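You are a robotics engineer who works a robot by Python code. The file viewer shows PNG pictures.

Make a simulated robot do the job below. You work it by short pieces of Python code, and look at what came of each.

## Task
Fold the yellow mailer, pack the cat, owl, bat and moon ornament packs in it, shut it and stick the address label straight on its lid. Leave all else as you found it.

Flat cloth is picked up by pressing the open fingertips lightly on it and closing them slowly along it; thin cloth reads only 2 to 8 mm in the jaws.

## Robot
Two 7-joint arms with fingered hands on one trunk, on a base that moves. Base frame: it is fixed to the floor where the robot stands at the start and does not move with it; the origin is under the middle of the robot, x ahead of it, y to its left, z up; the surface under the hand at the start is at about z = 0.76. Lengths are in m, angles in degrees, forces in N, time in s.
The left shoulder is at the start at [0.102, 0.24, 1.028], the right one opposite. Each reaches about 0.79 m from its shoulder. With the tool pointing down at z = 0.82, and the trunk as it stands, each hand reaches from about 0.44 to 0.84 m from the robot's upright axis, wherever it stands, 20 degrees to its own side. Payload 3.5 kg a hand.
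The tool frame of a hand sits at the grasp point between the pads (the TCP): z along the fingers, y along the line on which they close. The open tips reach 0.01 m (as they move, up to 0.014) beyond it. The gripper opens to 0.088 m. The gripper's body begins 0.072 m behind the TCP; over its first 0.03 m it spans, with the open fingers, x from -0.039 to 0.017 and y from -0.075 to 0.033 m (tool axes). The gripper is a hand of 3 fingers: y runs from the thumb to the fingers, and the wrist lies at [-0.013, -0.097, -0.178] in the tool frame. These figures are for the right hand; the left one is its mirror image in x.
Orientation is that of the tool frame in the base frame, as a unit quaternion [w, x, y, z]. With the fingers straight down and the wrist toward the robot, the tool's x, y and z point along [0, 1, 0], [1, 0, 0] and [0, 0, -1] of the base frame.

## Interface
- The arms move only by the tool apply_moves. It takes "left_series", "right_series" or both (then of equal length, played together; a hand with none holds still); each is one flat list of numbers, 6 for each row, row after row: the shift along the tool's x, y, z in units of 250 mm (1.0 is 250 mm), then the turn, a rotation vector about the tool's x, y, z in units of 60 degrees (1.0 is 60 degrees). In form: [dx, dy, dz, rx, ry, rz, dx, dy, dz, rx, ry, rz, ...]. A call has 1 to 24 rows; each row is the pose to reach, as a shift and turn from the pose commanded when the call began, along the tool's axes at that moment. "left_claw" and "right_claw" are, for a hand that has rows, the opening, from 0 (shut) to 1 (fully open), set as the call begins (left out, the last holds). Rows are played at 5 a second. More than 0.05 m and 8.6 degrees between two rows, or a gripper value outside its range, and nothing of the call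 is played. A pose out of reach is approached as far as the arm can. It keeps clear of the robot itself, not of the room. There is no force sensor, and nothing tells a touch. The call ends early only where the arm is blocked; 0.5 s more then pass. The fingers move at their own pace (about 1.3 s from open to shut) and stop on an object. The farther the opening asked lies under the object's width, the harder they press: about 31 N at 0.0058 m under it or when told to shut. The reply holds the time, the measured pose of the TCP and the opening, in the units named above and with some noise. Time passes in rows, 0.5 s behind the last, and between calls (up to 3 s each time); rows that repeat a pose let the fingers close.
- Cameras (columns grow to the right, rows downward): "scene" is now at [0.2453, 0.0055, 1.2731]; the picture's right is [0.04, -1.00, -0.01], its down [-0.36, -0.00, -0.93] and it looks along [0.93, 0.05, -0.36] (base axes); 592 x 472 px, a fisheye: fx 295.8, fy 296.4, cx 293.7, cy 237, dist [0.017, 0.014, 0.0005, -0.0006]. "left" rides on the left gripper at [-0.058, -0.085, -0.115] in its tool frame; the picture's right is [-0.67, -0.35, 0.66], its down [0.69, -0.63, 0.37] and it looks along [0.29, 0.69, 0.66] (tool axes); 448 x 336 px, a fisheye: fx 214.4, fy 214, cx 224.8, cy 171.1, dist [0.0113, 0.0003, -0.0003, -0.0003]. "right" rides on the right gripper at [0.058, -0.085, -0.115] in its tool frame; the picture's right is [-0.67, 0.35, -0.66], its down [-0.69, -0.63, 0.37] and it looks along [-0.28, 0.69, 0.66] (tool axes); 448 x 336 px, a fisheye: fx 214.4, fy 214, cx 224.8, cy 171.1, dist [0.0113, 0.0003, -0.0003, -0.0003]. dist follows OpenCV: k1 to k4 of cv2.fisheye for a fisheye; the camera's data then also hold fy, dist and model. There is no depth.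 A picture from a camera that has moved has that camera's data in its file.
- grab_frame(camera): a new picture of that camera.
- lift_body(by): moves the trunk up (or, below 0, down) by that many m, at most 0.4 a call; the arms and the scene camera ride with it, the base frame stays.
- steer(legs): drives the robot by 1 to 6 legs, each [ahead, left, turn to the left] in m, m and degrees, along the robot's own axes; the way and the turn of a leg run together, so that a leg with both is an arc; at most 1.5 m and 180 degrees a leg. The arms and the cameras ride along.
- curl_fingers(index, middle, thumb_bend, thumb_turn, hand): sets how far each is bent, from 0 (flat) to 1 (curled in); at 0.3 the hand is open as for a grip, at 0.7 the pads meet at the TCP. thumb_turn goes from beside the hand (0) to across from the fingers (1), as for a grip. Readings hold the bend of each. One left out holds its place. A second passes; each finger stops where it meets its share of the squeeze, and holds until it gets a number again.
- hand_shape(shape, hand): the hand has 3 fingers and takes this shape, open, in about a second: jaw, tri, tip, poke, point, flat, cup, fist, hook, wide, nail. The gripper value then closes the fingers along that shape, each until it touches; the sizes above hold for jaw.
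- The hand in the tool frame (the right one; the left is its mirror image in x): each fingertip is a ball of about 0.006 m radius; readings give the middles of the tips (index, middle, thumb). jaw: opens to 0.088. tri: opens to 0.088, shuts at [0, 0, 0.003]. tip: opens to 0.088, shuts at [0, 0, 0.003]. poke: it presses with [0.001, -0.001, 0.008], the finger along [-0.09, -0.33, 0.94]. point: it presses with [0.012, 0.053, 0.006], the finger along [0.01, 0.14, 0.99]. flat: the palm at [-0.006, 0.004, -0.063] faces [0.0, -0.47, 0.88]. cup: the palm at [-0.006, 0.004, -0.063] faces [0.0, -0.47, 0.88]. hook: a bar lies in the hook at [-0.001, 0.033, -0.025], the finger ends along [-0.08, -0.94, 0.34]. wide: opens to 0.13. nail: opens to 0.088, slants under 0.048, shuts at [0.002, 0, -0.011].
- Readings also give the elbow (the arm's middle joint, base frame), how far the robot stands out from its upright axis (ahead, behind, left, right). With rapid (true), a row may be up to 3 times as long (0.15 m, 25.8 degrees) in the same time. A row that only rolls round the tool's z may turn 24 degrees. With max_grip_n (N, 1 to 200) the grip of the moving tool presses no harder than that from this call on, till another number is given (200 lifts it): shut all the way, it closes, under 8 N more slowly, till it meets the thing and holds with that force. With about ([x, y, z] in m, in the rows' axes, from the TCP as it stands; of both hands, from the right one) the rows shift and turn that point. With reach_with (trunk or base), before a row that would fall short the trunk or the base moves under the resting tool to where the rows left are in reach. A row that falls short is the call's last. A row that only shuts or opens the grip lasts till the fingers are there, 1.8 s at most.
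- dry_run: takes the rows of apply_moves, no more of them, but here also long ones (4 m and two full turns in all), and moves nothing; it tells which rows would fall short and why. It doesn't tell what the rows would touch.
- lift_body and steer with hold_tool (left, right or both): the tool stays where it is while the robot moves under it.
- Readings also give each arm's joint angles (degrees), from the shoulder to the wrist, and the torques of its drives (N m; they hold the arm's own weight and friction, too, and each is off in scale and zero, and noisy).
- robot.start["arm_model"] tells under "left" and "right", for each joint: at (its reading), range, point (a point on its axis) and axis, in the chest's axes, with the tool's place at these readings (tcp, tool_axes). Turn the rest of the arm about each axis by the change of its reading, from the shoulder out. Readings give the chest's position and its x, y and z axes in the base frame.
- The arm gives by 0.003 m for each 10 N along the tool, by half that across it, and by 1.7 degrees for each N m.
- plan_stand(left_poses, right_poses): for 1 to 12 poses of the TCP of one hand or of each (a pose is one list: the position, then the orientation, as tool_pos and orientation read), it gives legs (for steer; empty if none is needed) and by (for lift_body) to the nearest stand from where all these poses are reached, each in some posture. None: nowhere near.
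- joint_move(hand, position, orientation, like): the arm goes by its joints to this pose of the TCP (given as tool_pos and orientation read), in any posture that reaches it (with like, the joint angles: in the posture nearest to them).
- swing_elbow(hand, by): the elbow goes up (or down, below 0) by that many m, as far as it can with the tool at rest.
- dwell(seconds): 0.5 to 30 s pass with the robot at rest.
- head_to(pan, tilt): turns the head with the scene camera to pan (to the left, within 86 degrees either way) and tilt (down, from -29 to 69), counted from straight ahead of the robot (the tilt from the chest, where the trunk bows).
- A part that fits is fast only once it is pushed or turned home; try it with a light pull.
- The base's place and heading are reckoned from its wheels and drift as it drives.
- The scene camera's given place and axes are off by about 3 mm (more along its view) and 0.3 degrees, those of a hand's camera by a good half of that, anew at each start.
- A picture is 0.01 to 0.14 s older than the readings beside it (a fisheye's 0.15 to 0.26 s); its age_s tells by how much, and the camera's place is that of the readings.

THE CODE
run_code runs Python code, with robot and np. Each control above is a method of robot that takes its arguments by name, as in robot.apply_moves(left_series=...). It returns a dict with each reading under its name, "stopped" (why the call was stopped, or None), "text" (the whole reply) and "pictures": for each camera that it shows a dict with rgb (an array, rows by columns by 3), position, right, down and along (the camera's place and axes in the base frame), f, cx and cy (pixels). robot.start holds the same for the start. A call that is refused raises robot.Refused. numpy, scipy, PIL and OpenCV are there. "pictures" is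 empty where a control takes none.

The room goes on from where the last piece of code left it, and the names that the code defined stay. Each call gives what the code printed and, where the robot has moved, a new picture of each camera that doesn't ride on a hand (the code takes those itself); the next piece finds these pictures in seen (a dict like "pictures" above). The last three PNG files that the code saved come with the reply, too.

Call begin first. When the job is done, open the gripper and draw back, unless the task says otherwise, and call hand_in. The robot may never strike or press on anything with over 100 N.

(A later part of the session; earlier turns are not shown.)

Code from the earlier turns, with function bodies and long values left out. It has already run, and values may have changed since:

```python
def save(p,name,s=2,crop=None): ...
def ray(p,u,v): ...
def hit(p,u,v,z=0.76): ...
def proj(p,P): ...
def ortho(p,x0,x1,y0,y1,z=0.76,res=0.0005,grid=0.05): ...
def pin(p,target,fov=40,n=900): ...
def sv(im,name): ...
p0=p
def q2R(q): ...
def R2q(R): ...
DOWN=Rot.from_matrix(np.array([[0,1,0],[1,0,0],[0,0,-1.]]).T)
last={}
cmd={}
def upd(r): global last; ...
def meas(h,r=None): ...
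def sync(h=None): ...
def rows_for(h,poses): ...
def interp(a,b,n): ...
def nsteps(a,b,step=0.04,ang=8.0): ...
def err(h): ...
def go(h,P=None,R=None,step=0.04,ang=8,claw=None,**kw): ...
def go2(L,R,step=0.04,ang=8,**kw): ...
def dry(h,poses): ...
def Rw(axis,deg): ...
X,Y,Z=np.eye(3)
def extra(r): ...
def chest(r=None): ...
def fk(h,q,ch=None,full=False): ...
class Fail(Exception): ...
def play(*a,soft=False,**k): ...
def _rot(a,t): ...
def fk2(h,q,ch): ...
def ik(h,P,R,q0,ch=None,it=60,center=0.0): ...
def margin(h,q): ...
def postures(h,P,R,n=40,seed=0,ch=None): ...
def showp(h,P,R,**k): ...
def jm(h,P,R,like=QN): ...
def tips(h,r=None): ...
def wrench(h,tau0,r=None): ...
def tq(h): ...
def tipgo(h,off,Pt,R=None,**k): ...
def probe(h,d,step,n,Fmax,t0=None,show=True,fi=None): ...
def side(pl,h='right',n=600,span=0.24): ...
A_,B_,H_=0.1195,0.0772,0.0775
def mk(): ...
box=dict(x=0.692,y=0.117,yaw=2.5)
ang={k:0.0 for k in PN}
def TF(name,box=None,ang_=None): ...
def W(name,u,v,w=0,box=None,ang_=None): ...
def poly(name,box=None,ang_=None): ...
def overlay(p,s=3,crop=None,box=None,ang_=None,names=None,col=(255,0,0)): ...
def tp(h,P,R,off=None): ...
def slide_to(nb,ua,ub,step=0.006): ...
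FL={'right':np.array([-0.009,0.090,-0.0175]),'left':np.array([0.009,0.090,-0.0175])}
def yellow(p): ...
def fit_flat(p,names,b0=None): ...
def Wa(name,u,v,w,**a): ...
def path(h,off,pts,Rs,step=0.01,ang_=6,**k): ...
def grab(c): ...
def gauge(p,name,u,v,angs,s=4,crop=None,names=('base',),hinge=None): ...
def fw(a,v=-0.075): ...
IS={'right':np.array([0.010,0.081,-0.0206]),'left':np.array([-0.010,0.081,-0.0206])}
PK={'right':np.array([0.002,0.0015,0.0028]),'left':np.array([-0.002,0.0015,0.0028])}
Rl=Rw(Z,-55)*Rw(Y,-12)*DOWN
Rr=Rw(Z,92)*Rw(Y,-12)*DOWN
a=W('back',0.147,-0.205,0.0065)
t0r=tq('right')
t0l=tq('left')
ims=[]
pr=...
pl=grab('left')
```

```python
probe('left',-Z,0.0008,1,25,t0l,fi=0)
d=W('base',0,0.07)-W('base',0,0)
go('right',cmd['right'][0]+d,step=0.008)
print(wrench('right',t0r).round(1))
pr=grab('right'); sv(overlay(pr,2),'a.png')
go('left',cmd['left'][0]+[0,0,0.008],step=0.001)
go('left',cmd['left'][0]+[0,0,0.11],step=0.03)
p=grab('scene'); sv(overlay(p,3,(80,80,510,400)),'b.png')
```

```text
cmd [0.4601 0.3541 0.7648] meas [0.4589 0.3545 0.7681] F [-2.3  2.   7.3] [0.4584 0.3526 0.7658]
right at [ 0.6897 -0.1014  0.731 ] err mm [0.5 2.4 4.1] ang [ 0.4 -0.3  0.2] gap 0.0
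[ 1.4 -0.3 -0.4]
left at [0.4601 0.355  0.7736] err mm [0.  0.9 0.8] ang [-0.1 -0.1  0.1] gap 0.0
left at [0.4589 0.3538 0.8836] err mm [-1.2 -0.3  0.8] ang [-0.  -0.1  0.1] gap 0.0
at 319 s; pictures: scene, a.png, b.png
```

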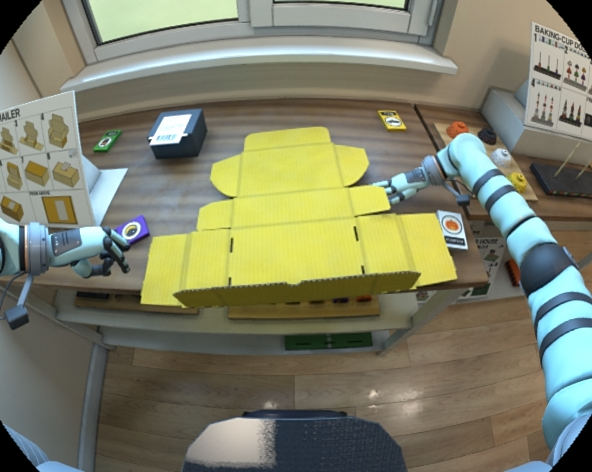

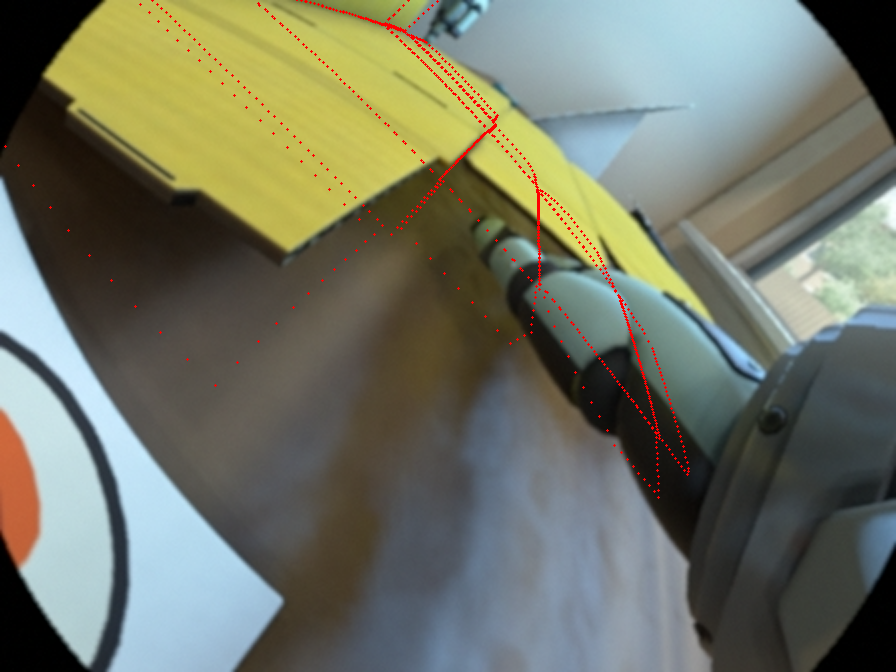

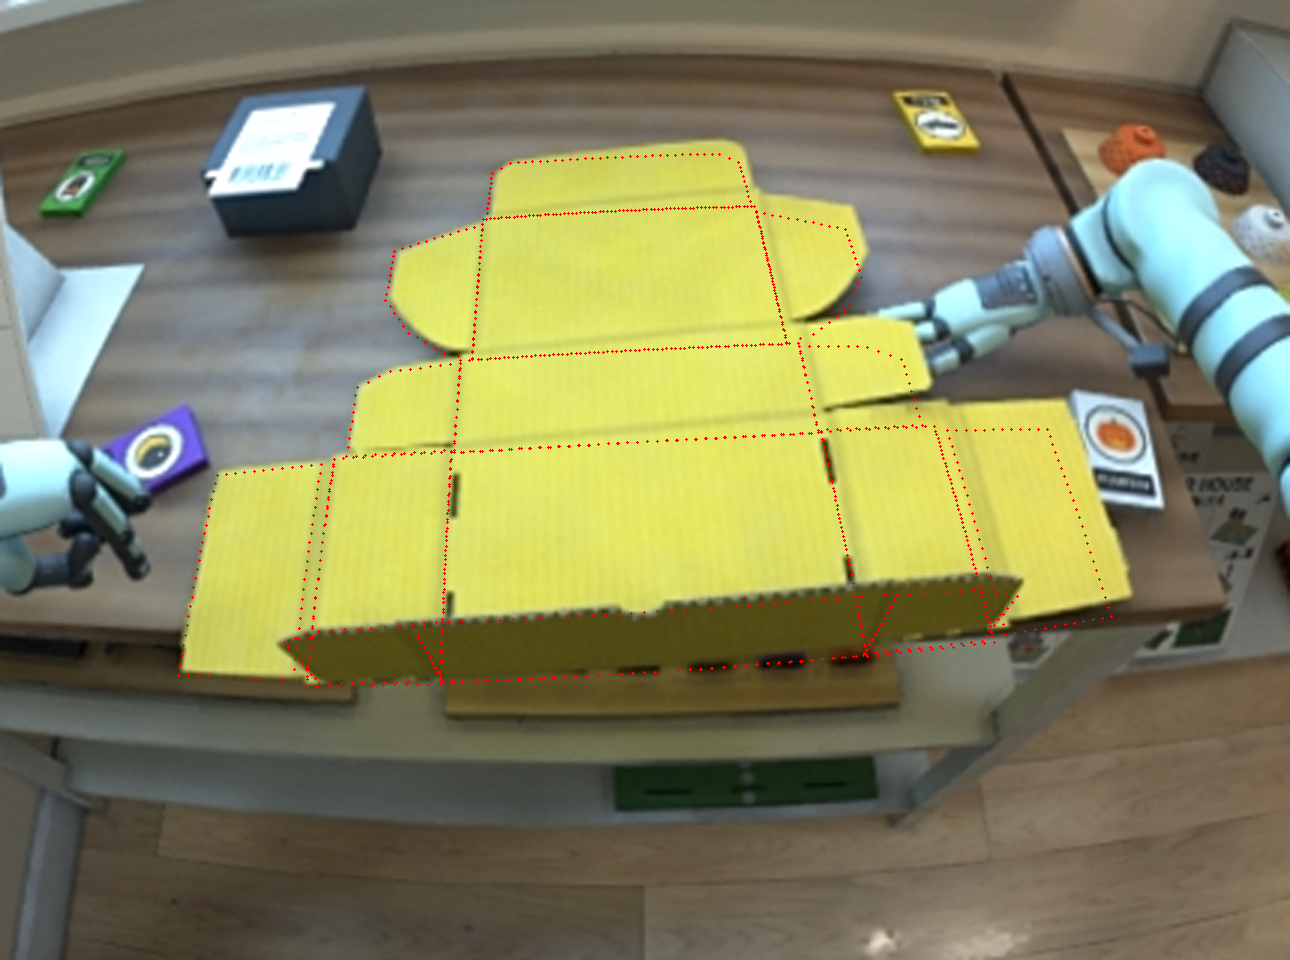

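```python
upd(robot.hand_shape(shape='jaw',hand='left'))
Rh=Rw(Z,-55)*DOWN
c=W('base',0.005,-0.015)
go('left',[0.50,0.28,0.90],Rh,claw=1)
go('left',[c[0],c[1],0.90],Rh)
go('left',[c[0],c[1],0.80],Rh,step=0.025)
t0l=tq('left')
go('left',[c[0],c[1],0.775],Rh,step=0.005)
probe('left',-Z,0.002,8,14,t0l,show=False); print(wrench('left',t0l).round(1),cmd['left'][0],last['left_joint angles'],last['left_elbow'])
print('R',wrench('right',t0r).round(1),tips('right').round(4))
tipgo('right',FL['right'],W('back',0.143,-0.090,0.002),step=0.005)
print('R',wrench('right',t0r).round(1),tips('right').round(4))
pr=grab('right'); sv(overlay(pr,2),'a.png')
p=grab('scene'); sv(overlay(p,3,(80,80,510,400)),'b.png')
```

```text
left at [0.4996 0.2784 0.9003] err mm [-0.4 -1.6  0.3] ang [ 0.3 -0.3 -0.1] gap 0.0832
left at [0.5453 0.0941 0.9003] err mm [-0.5  2.7  0.3] ang [ 0.3 -0.1 -0.2] gap 0.0832
left at [0.5448 0.0903 0.8001] err mm [-1.  -1.1  0.1] ang [ 0.3 -0.1 -0.2] gap 0.0832
left at [0.545  0.0888 0.7749] err mm [-0.8 -2.6 -0.1] ang [ 0.2 -0.2 -0.2] gap 0.0823
[-0.5  1.2 15.2] [0.54576779 0.09135809 0.765     ] [90.2, 46.7, -80.9, 114.9, 67.8, -58.8, 60.5] [0.4564, 0.4578, 1.0046]
R [ 0.5 -2.4  0.2] [[ 0.6766 -0.0294  0.7681]
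 [ 0.6945 -0.0187  0.7641]
 [ 0.6531 -0.0655  0.7786]]
right at [ 0.6823 -0.0594  0.73  ] err mm [-0.  -0.3  2.6] ang [ 0.6 -0.3 -0.2] gap 0.0002
R [ 1.4 -7.1  1. ] [[ 0.6704  0.0128  0.7641]
 [ 0.6896  0.0243  0.764 ]
 [ 0.6474 -0.0227  0.7776]]
at 332 s; pictures: scene, a.png, b.png
```

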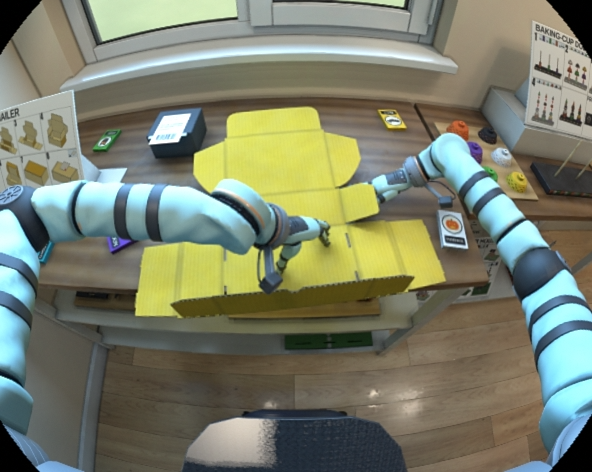

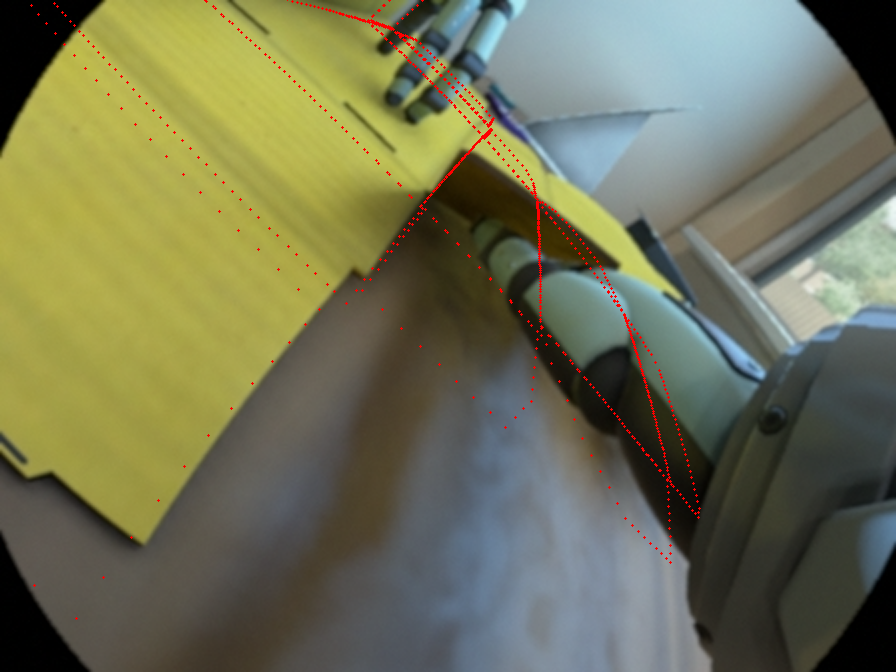

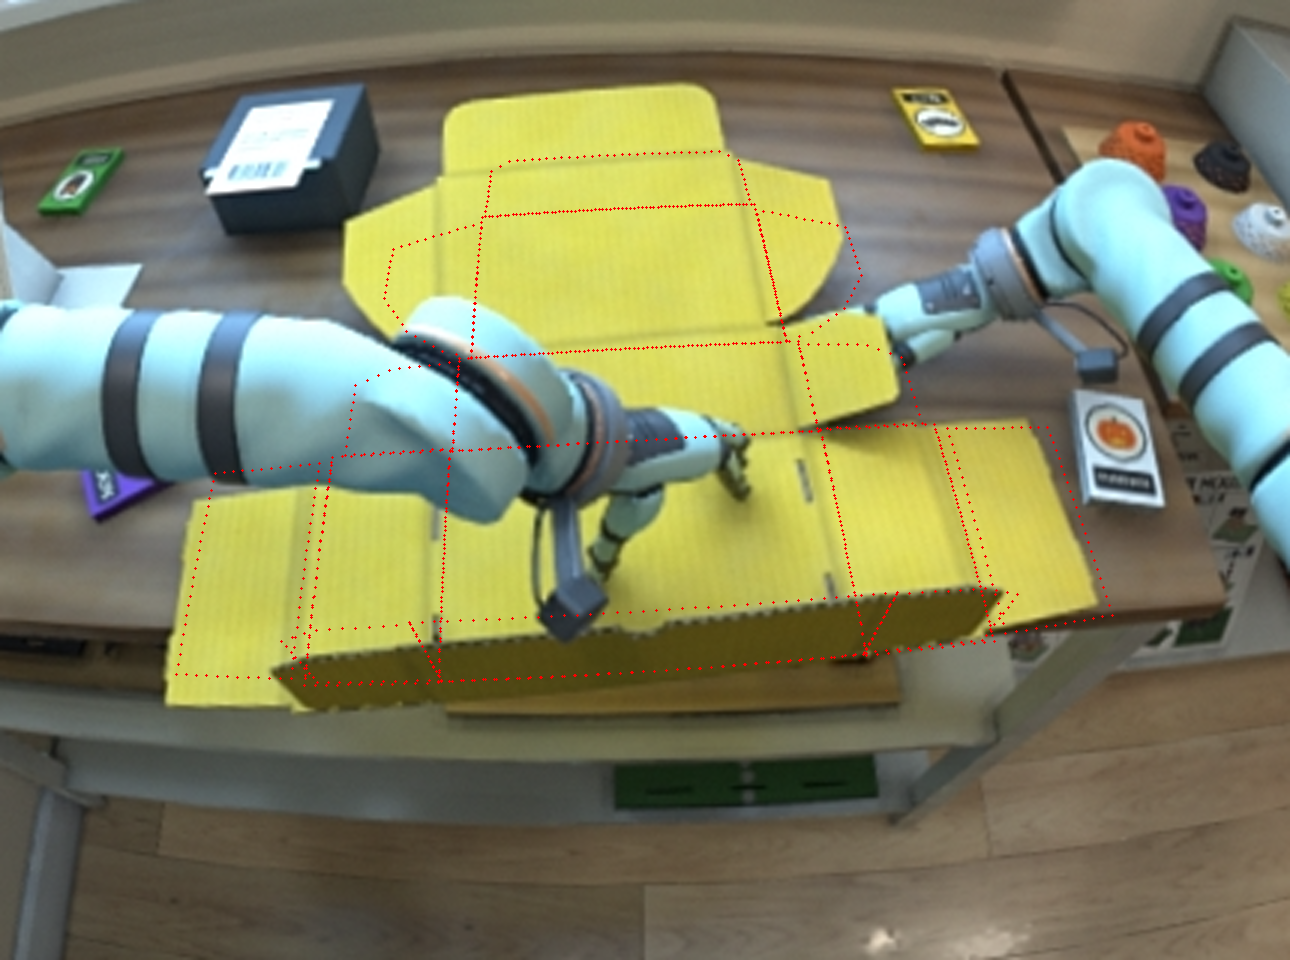

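```python
box.update(x=0.531,y=0.114,yaw=6)
box.update(fit_flat(p,['outL','inL','outR','inR','stL','stR'])); print(box)
go('left',cmd['left'][0]+[0,0,-0.002],verbose=False)
def bw(a,r=0.066,v=-0.092): return Wa('back',B_+r,v,-0.0078,back=a)
print(bw(15),tips('right')[1])
def Rb(a): return Rw(Z,box['yaw']+88+min(a,60)/60*6)*Rw(Y,-12-min(max(a-20,0),30)/30*8)*DOWN
A=[15,20,25,30,35,40,45]
path('right',FL['right'],[bw(a) for a in A],[Rb(a) for a in A],step=0.006)
print('R',wrench('right',t0r).round(1),'L',wrench('left',t0l).round(1),last['right_joint angles'])
ang['back']=45
pr=grab('right'); sv(overlay(pr,2),'a.png')
p=grab('scene'); sv(overlay(p,3,(80,50,510,400)),'b.png')
```

```text
{'x': np.float64(0.5314), 'y': np.float64(0.1134), 'yaw': np.float64(6.6)}
[0.68399662 0.03844226 0.77074784] [0.68980794 0.02450963 0.76523926]
right at [ 0.6762 -0.0428  0.7562] err mm [ 2.   0.4 -0.8] ang [ 0.  -0.1 -0.2] gap 0.0807
R [ 2.5 -6.4 -3.8] L [-1.6  8.2 20.1] [69.1, 39.9, -35.7, 53.0, 143.2, -100.4, -54.7]
at 337 s; pictures: scene, a.png, b.png
```

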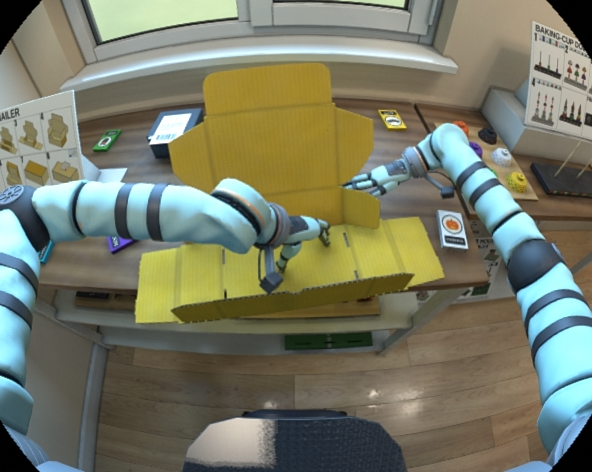

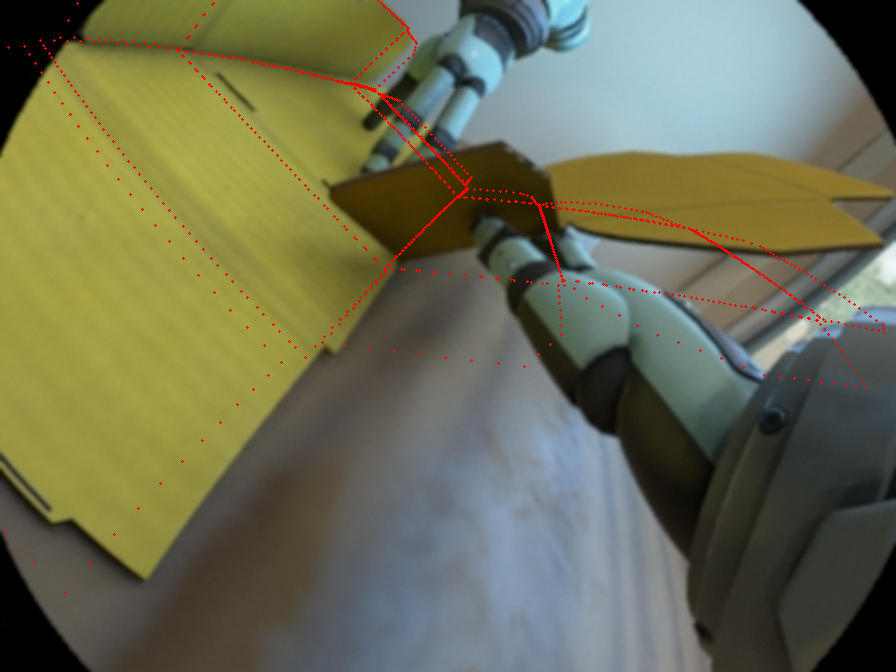

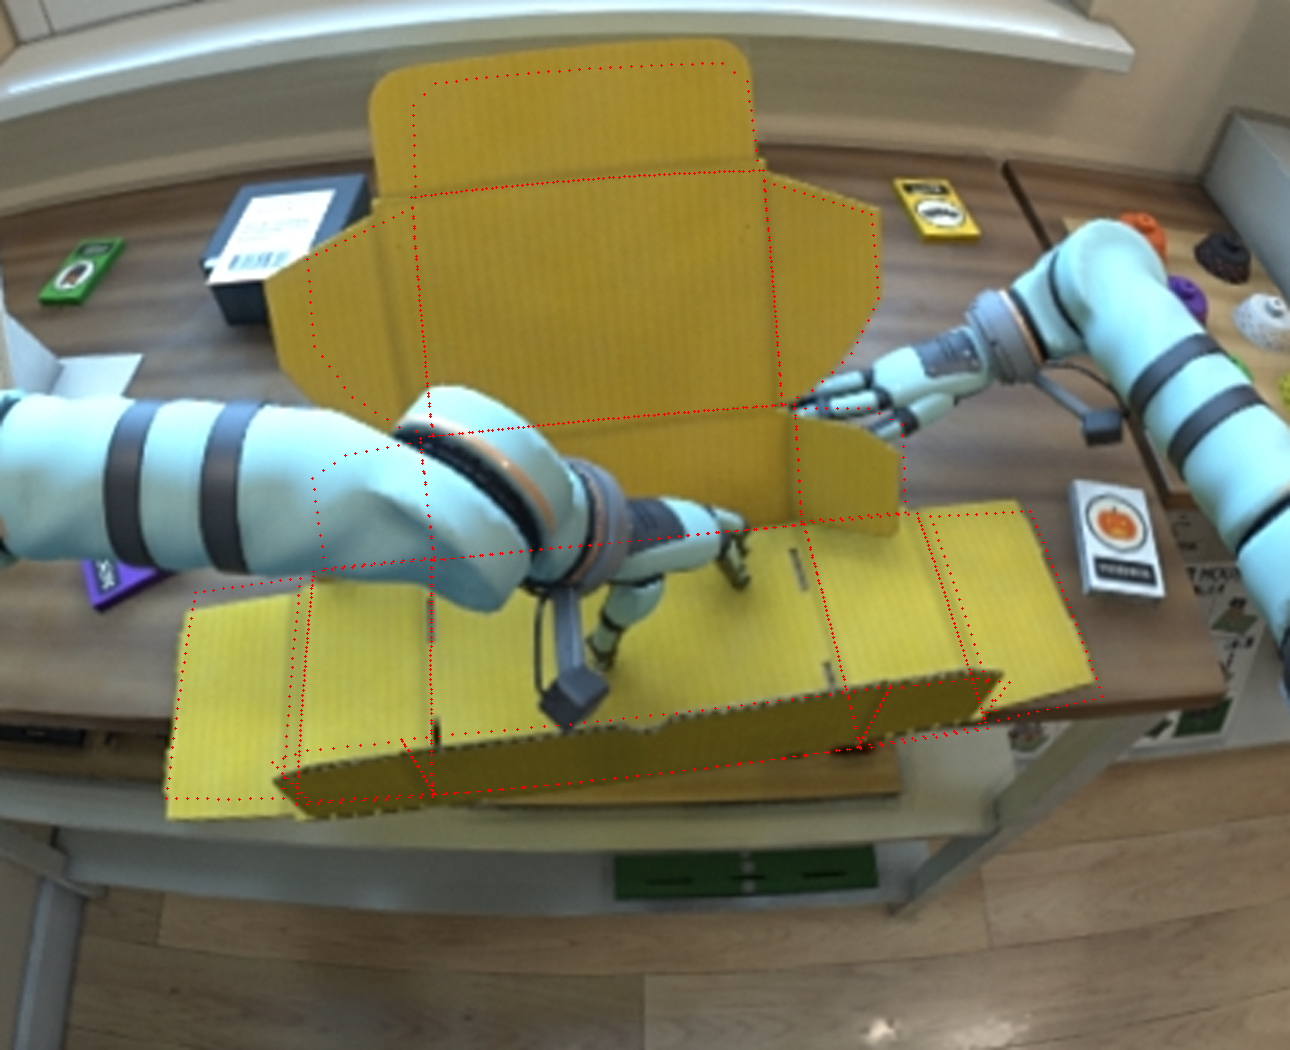

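```python
go('right',cmd['right'][0]+[0,-0.006,0.003],step=0.003)
upd(robot.curl_fingers(thumb_bend=1.0,thumb_turn=0.35,hand='right')); print(last['right_fingertips'],last['right_bend'])
print('R',wrench('right',t0r).round(1),'L',wrench('left',t0l).round(1),tips('right').round(4))
p=grab('scene'); box.update(fit_flat(p,['outL','inL','outR','inR','stL','stR'])); print(box)
ang['back']=52
pr=grab('right'); sv(overlay(pr,2),'a.png')
sv(overlay(p,3,(80,50,510,400)),'b.png')
```

```text
right at [ 0.6752 -0.0486  0.7609] err mm [1.  0.6 0.9] ang [-0.3 -0.1 -0.2] gap 0.0
[[0.01, 0.0819, -0.0222], [-0.0088, 0.0896, -0.0167], [0.0364, 0.0392, -0.0369]] [0.0, 0.0, 0.88, 0.04]
R [ 4.3 -1.5 -4.2] L [ 0.8  4.4 20.9] [[ 0.654   0.0195  0.8061]
 [ 0.6711  0.0314  0.8033]
 [ 0.6349 -0.0292  0.8067]]
{'x': np.float64(0.5285), 'y': np.float64(0.1154), 'yaw': np.float64(8.96)}
at 342 s; pictures: scene, a.png, b.png
```

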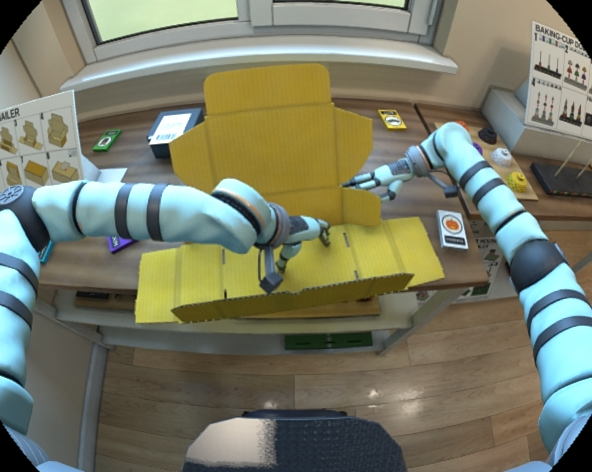

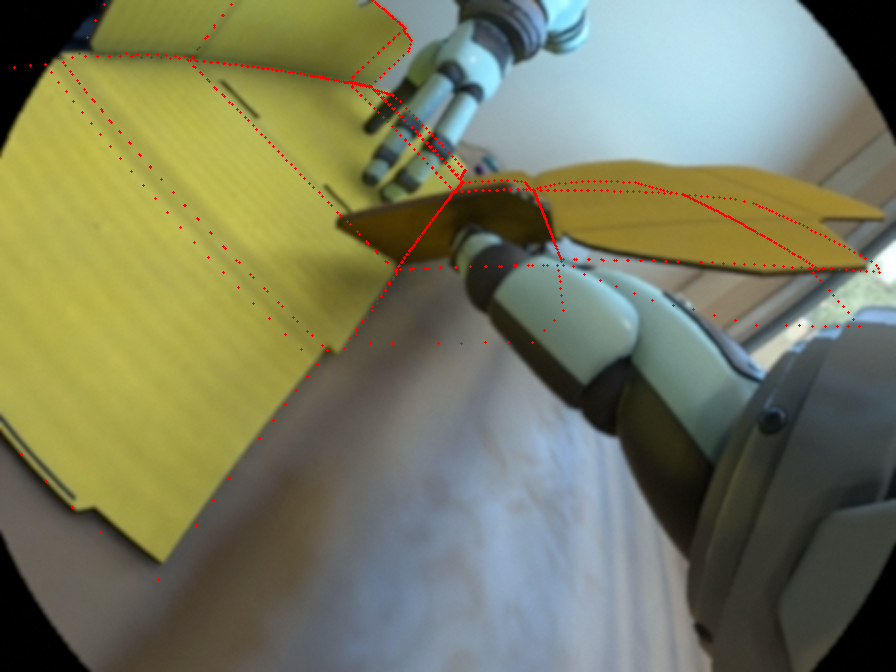

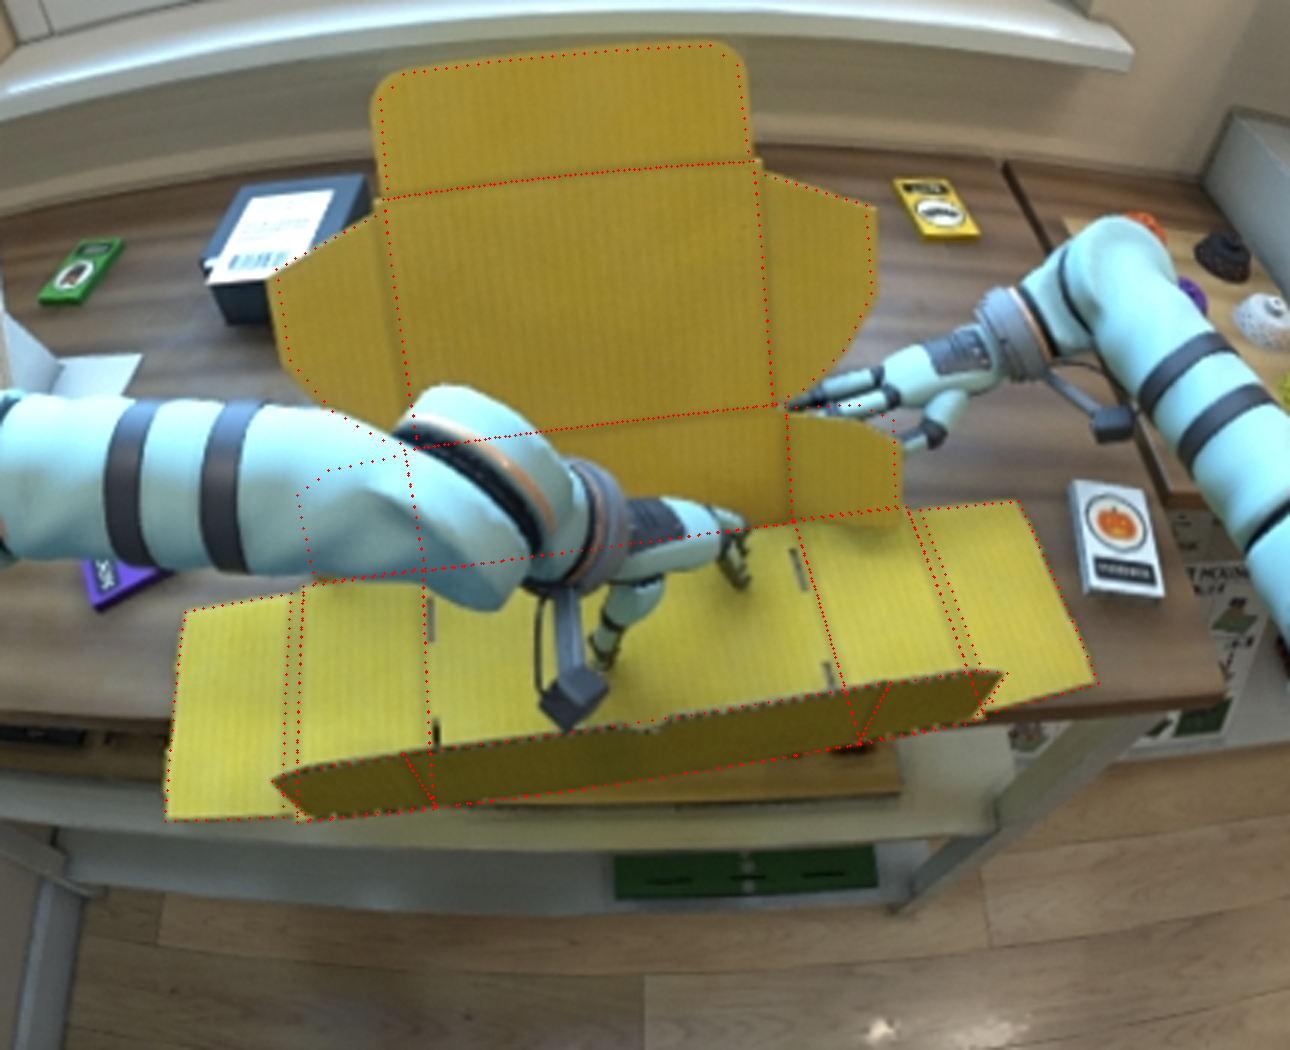

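```python
upd(robot.curl_fingers(thumb_bend=1.0,thumb_turn=0.5,hand='right')); print(last['right_fingertips'],last['right_bend'])
def bw(a,r=0.060,v=-0.103): return Wa('back',B_+r,v,-0.0078,back=a)
Rr=Rw(Z,100)*Rw(Y,-20)*DOWN
A=[58,64,70]
pts=[bw(58,v=-0.111),bw(64,v=-0.108),bw(70,v=-0.105)]
print(dry('right',[tp('right',bw(a),Rr,IS['right']) for a in (58,70,90,110,128)])['text'])
path('right',IS['right'],pts,Rr,step=0.005)
print('R',wrench('right',t0r).round(1),'L',wrench('left',t0l).round(1),last['right_joint angles'])
upd(robot.curl_fingers(thumb_bend=1.0,thumb_turn=0.85,hand='right')); print(last['right_fingertips'],last['right_bend'])
path('right',IS['right'],[bw(a) for a in (75,80,85,90)],Rr,step=0.005)
print('R',wrench('right',t0r).round(1),'L',wrench('left',t0l).round(1),last['right_joint angles'])
ang['back']=90
p=grab('scene'); box.update(fit_flat(p,['outL','inL','outR','inR','stL','stR'])); print(box)
pr=grab('right'); sv(overlay(pr,2),'a.png')
sv(overlay(p,3,(80,0,510,400)),'b.png')
```

```text
[[0.01, 0.0819, -0.0222], [-0.0088, 0.0896, -0.0167], [0.0282, 0.032, -0.0354]] [0.0, 0.0, 1.0, 0.16]
every row is in reach
right fingertips at the last pose, as now bent (base frame): [[0.59, 0.022, 0.817], [0.607, 0.034, 0.815], [0.58, -0.032, 0.813]]
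right at [ 0.6709 -0.0391  0.7721] err mm [ 0.4 -0.9  4.2] ang [ 0.1 -0.1 -0.3] gap 0.0404
R [ 1.9 -5.8 -2.1] L [ 1.5  4.4 19.5] [68.8, 40.7, -34.8, 55.6, 144.8, -101.0, -52.9]
[[0.011, 0.0829, -0.0225], [-0.0088, 0.0896, -0.0167], [0.0309, 0.0341, -0.0386]] [0.0, 0.0, 0.98, 0.09]
right at [ 0.6507 -0.0384  0.776 ] err mm [0.4 1.  1.9] ang [-0.1  0.1 -0.4] gap 0.0414
R [ 3.4 -2.6 -0.9] L [ 0.9  4.5 19.6] [65.0, 44.0, -34.0, 65.3, 143.8, -97.9, -49.7]
{'x': np.float64(0.5285), 'y': np.float64(0.116), 'yaw': np.float64(8.94)}
at 351 s; pictures: scene, a.png, b.png
```

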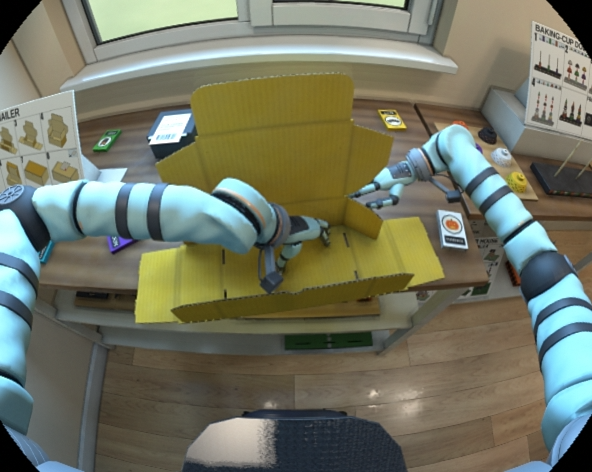

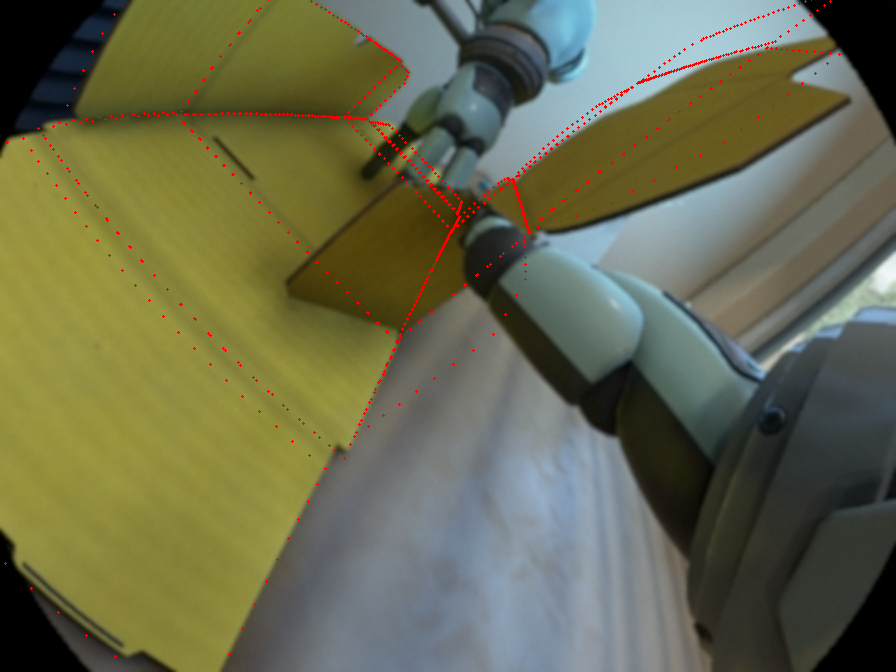

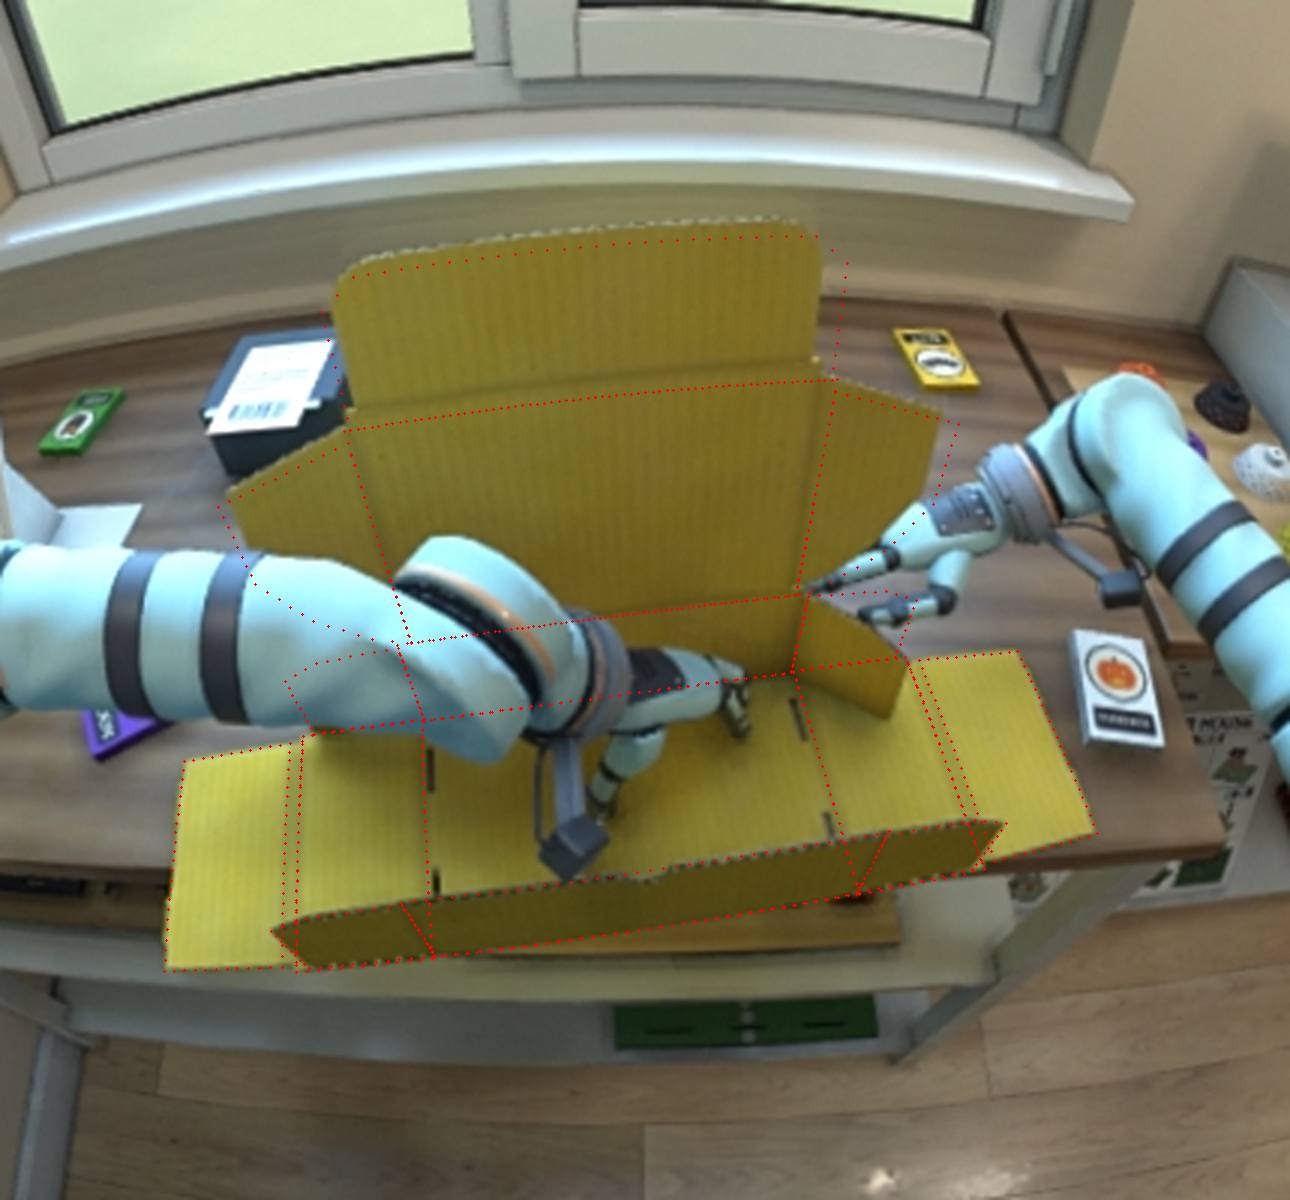

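```python
path('right',IS['right'],[bw(a,v=-0.106) for a in (85,80,75,70,65,60,55,50,45,40)],Rr,step=0.006)
print('R',wrench('right',t0r).round(1))
pr=grab('right')
go('right',cmd['right'][0]+(W('base',0.01,-0.10)-W('base',0,0))+[0,0,0.02],step=0.012)
go('right',cmd['right'][0]+[0,0,0.05],step=0.03)
upd(robot.hand_shape(shape='jaw',hand='right'));upd(robot.hand_shape(shape='point',hand='right')); print(last['right_fingertips'],last['right_bend'])
ang['back']=48; ang['beR']=20
p=grab('scene'); box.update(fit_flat(p,['outL','inL','outR','inR','stL','stR'])); print(box)
pr=grab('right'); sv(overlay(pr,3),'a.png')
sv(overlay(p,3,(80,40,510,400)),'b.png')
```

```text
right at [ 0.6927 -0.0349  0.7499] err mm [-0.7  0.2  3.2] ang [ 0.  -0.1 -0. ] gap 0.0399
R [ 0.3 -3.4  0.1]
EXTRA {'right hand out of reach, approached as far as the arm can': 'row 5 (row 5: the arm is stretched; short by 0.008 m and 0.0 degrees)'}
STOPPED None
right at [ 0.7065 -0.0836  0.7585] err mm [-12.4  48.7  -8.2] ang [ 0.  -0.1 -0. ] gap 0.04
Traceback (most recent call last):
  File "code55", line 4, in <module>
    go('right',cmd['right'][0]+(W('base',0.01,-0.10)-W('base',0,0))+[0,0,0.02],step=0.012)
    ~~^^^^^^^^^^^^^^^^^^^^^^^^^^^^^^^^^^^^^^^^^^^^^^^^^^^^^^^^^^^^^^^^^^^^^^^^^^^^^^^^^^^^
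  File "code3", line 58, in go
    return play(L=S,lc=claw,**kw) if h=='left' else play(R=S,rc=claw,**kw)
                                                    ~~~~^^^^^^^^^^^^^^^^^^
  File "code17", line 5, in play
    if not ok and not soft: raise Fail('move failed')
                            ^^^^^^^^^^^^^^^^^^^^^^^^^
Fail: move failed
at 358 s; pictures: scene
```

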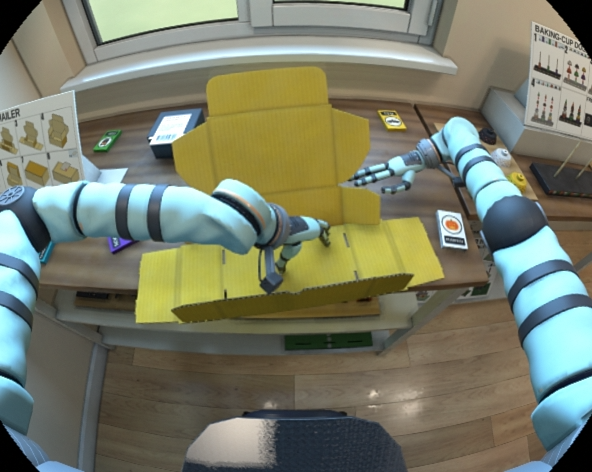

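```python
print(last['right_joint angles'],tips('right').round(3))
t=tips('right')[0]
tipgo('right',IS['right'],t+[-0.005,-0.065,0.02],Rw(Z,70)*Rw(Y,-12)*DOWN,step=0.012,ang=4)
go('right',cmd['right'][0]+[-0.02,0,0.06],step=0.03)
print(last['right_joint angles'])
upd(robot.hand_shape(shape='jaw',hand='right'));upd(robot.hand_shape(shape='point',hand='right')); print(last['right_fingertips'],last['right_bend'])
ang['back']=48; ang['beR']=20
p=grab('scene'); box.update(fit_flat(p,['outL','inL','outR','inR','stL','stR'])); print(box)
pr=grab('right'); sv(overlay(pr,3),'a.png')
sv(overlay(p,3,(80,40,510,400)),'b.png')
```

```text
[83.1, 30.1, -24.9, 12.8, 140.9, -120.4, -65.7] [[ 0.681 -0.016  0.811]
 [ 0.701 -0.005  0.805]
 [ 0.669 -0.071  0.81 ]]
right at [ 0.6578 -0.1542  0.795 ] err mm [-2.2  1.   1. ] ang [-0.  -0.2 -0.1] gap 0.0396
right at [ 0.6371 -0.1545  0.8523] err mm [-2.9  0.7 -1.7] ang [-0.  -0.2 -0.1] gap 0.0397
[51.4, 64.5, -18.2, 90.1, 129.9, -84.5, -23.4]
[[0.0107, 0.0531, 0.0018], [-0.0085, -0.0073, -0.0441], [0.0159, 0.0273, -0.0228]] [0.26, 0.96, 0.99, 0.62]
{'x': np.float64(0.5284), 'y': np.float64(0.1157), 'yaw': np.float64(8.96)}
at 367 s; pictures: scene, a.png, b.png
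```

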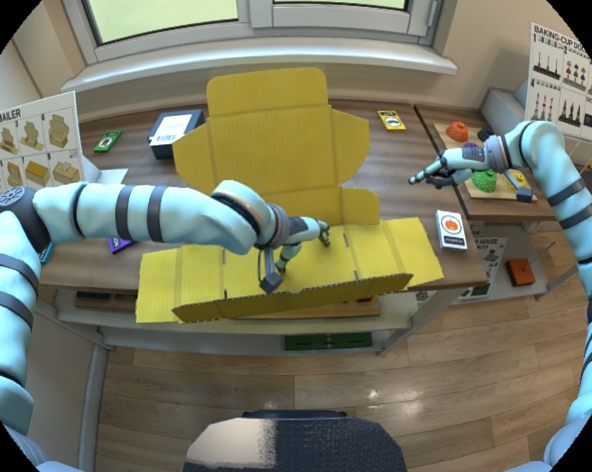

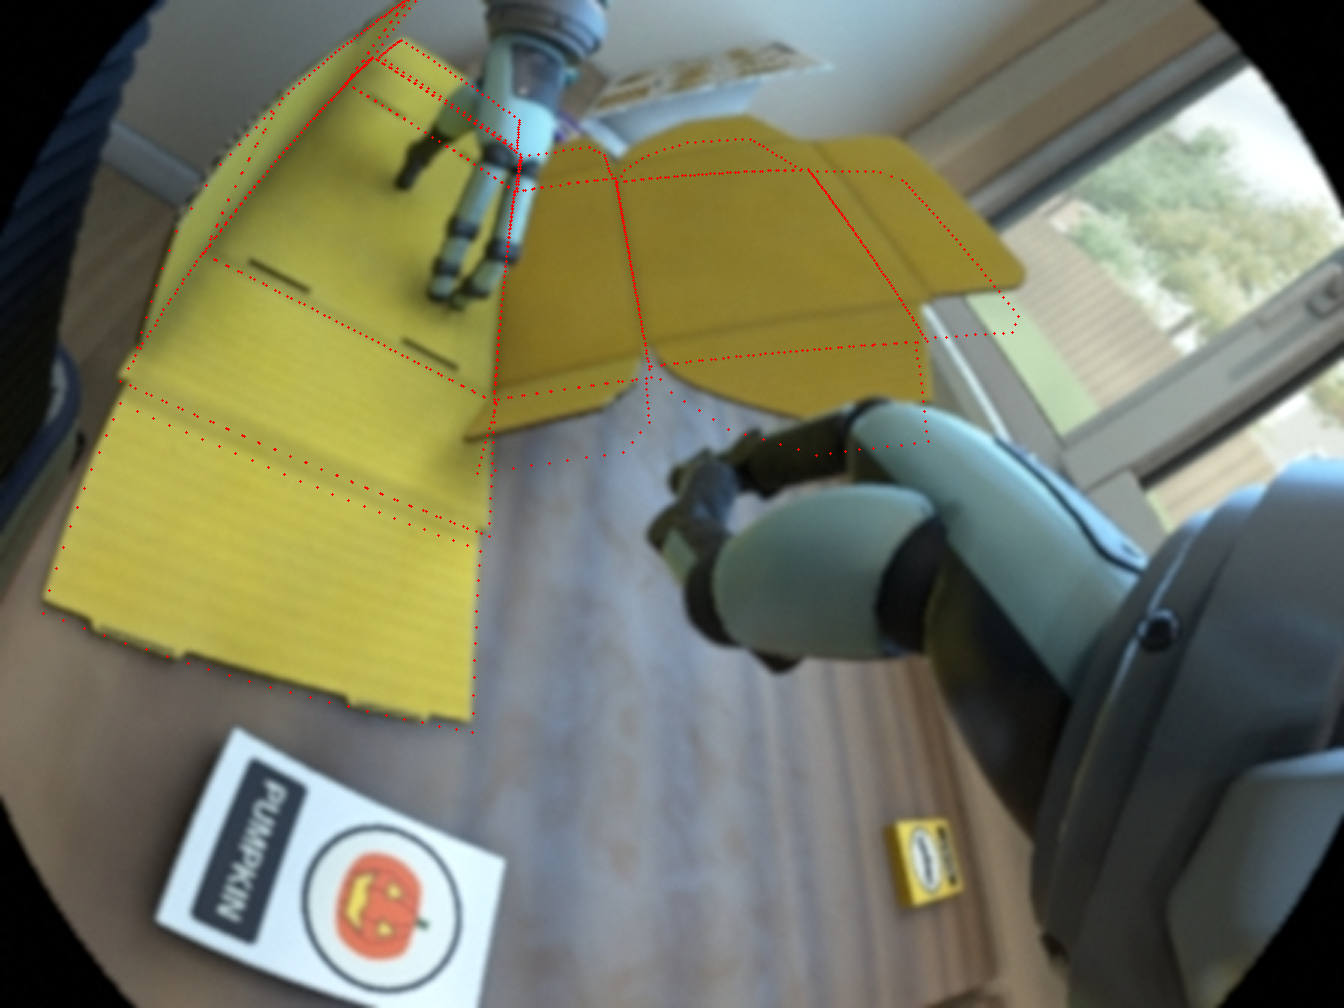

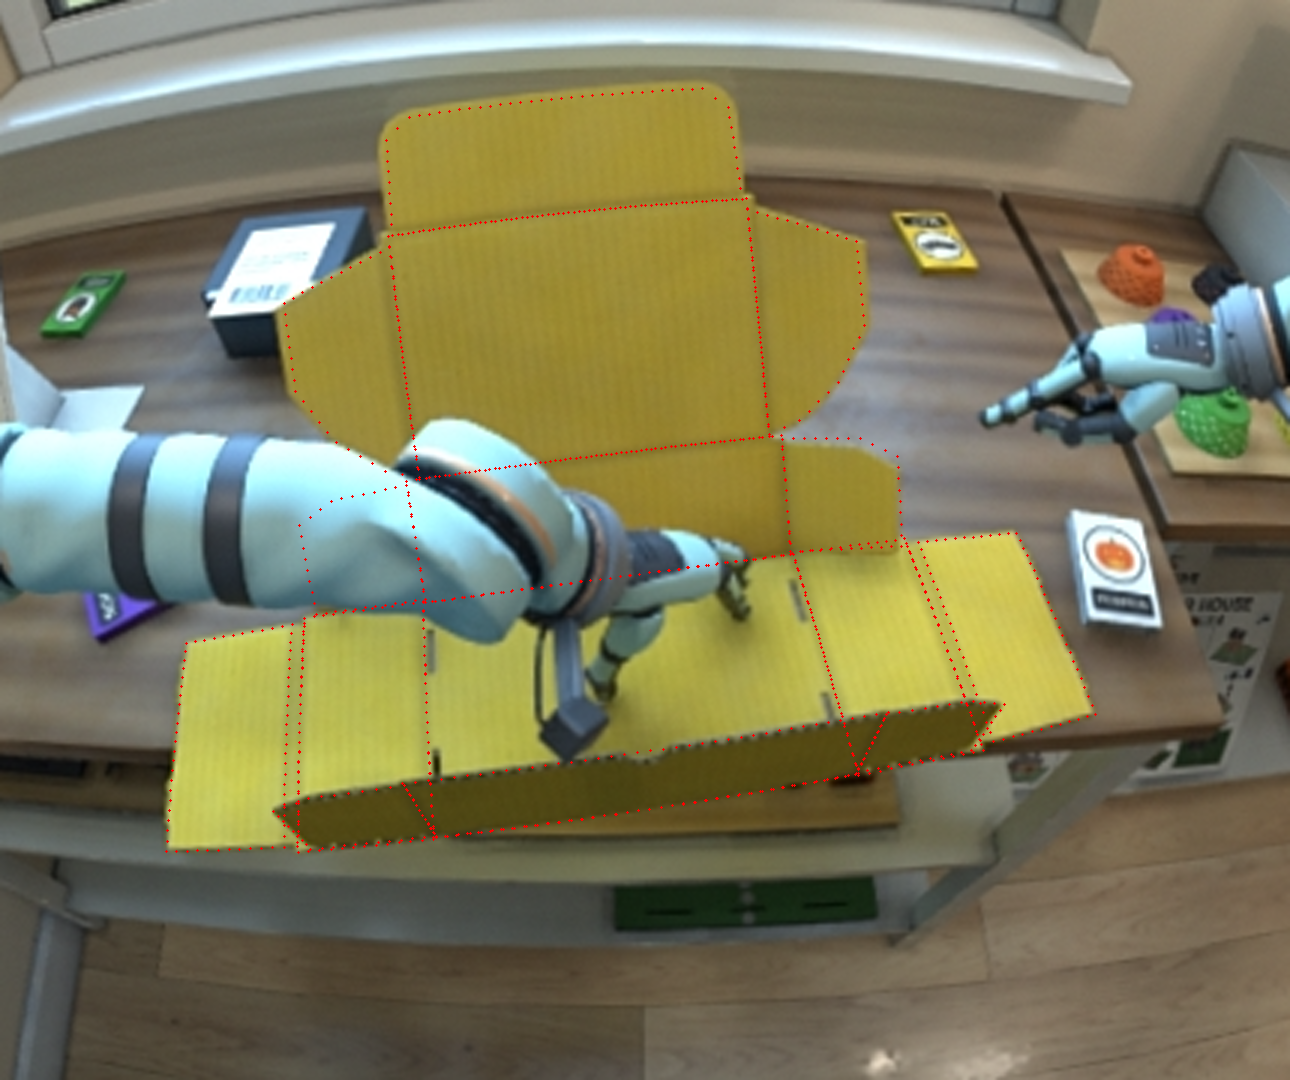

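```python
ang['back']=52; ang['beR']=27
go('left',cmd['left'][0]+[0,0,0.01],step=0.003)
go('left',cmd['left'][0]+[-0.01,0,0.13],step=0.03)
go('left',[0.56,0.36,0.92],Rw(Z,-75)*DOWN)
upd(robot.hand_shape(shape='point',hand='left')); upd(robot.curl_fingers(index=0,hand='left')); upd(robot.dwell(seconds=0.5));print(last['left_fingertips'],last['left_bend'])
Rh=Rw(Z,box['yaw']+22)*Rw(Y,-3)*DOWN
hp=W('base',0.030,0.088,0.0062)
def bwl(a,r=0.060,v=0.098): return Wa('back',B_+r,v,-0.0078,back=a)
def Rbl(a): return Rw(Z,box['yaw']-97)*Rw(Y,np.interp(a,[60,85,120],[-12,-5,10]))*DOWN
print(dry('left',[tp('left',bwl(40,v=0.21),Rbl(40),IS['left'])]+[tp('left',bwl(a),Rbl(a),IS['left']) for a in (40,70,90,110,128)])['text'])
print(dry('right',[tp('right',[0.53,-0.05,0.93],Rh),tp('right',hp+[0,0,0.15],Rh),tp('right',hp,Rh)])['text'])
print(last['left_joint angles'],last['left_elbow'])
```

```text
left at [0.5465 0.0908 0.7733] err mm [ 0.7 -0.6  0.3] ang [ 0.2 -0.2 -0.2] gap 0.0875
left at [0.5339 0.0905 0.9034] err mm [-1.9 -0.9  0.4] ang [ 0.3 -0.1 -0.1] gap 0.0879
left at [0.5577 0.3618 0.9224] err mm [-2.3  1.8  2.4] ang [-0.1 -0.2 -0.3] gap 0.0879
[[-0.0103, 0.0792, -0.0179], [0.0082, -0.0054, -0.0486], [-0.0145, 0.0271, -0.0234]] [0.0, 1.0, 1.0, 0.87]
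every row is in reach
left fingertips at the last pose, as now bent (base frame): [[0.558, 0.222, 0.811], [0.574, 0.301, 0.856], [0.552, 0.272, 0.826]]
every row is in reach
right fingertips at the last pose, as now bent (base frame): [[0.54, 0.207, 0.766], [0.5, 0.161, 0.813], [0.517, 0.198, 0.79]]
[84.3, 92.4, -61.1, 109.6, 144.7, -71.1, -23.7] [0.2986, 0.6109, 1.0978]
at 375 s; pictures: scene
```

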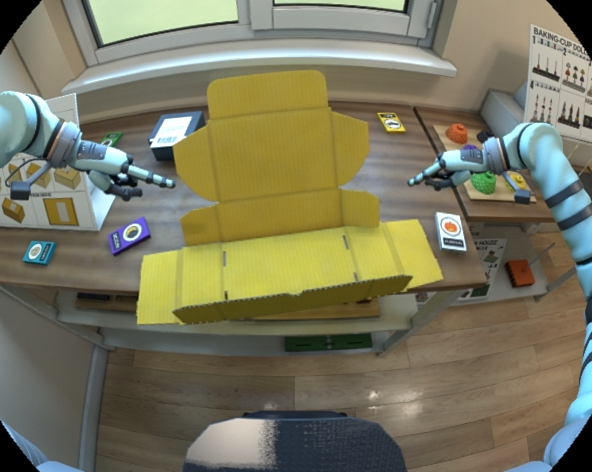

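```python
def tri(obs):
    A=np.zeros((3,3));b=np.zeros(3)
    for p_,u,v in obs:
        d=ray(p_,u,v); M=np.eye(3)-np.outer(d,d); A+=M; b+=M@np.array(p_['position'])
    P=np.linalg.solve(A,b); return P,[np.round(proj(p_,P)-[u,v],1) for p_,u,v in obs]
p=grab('scene'); p0['position']=np.array([0.2325,0.001,1.2273])
save(p,'a.png',5,crop=(0,80,220,260)); save(p0,'b.png',5,crop=(0,90,220,270))
```

```text
at 375 s; pictures: a.png, b.png
```

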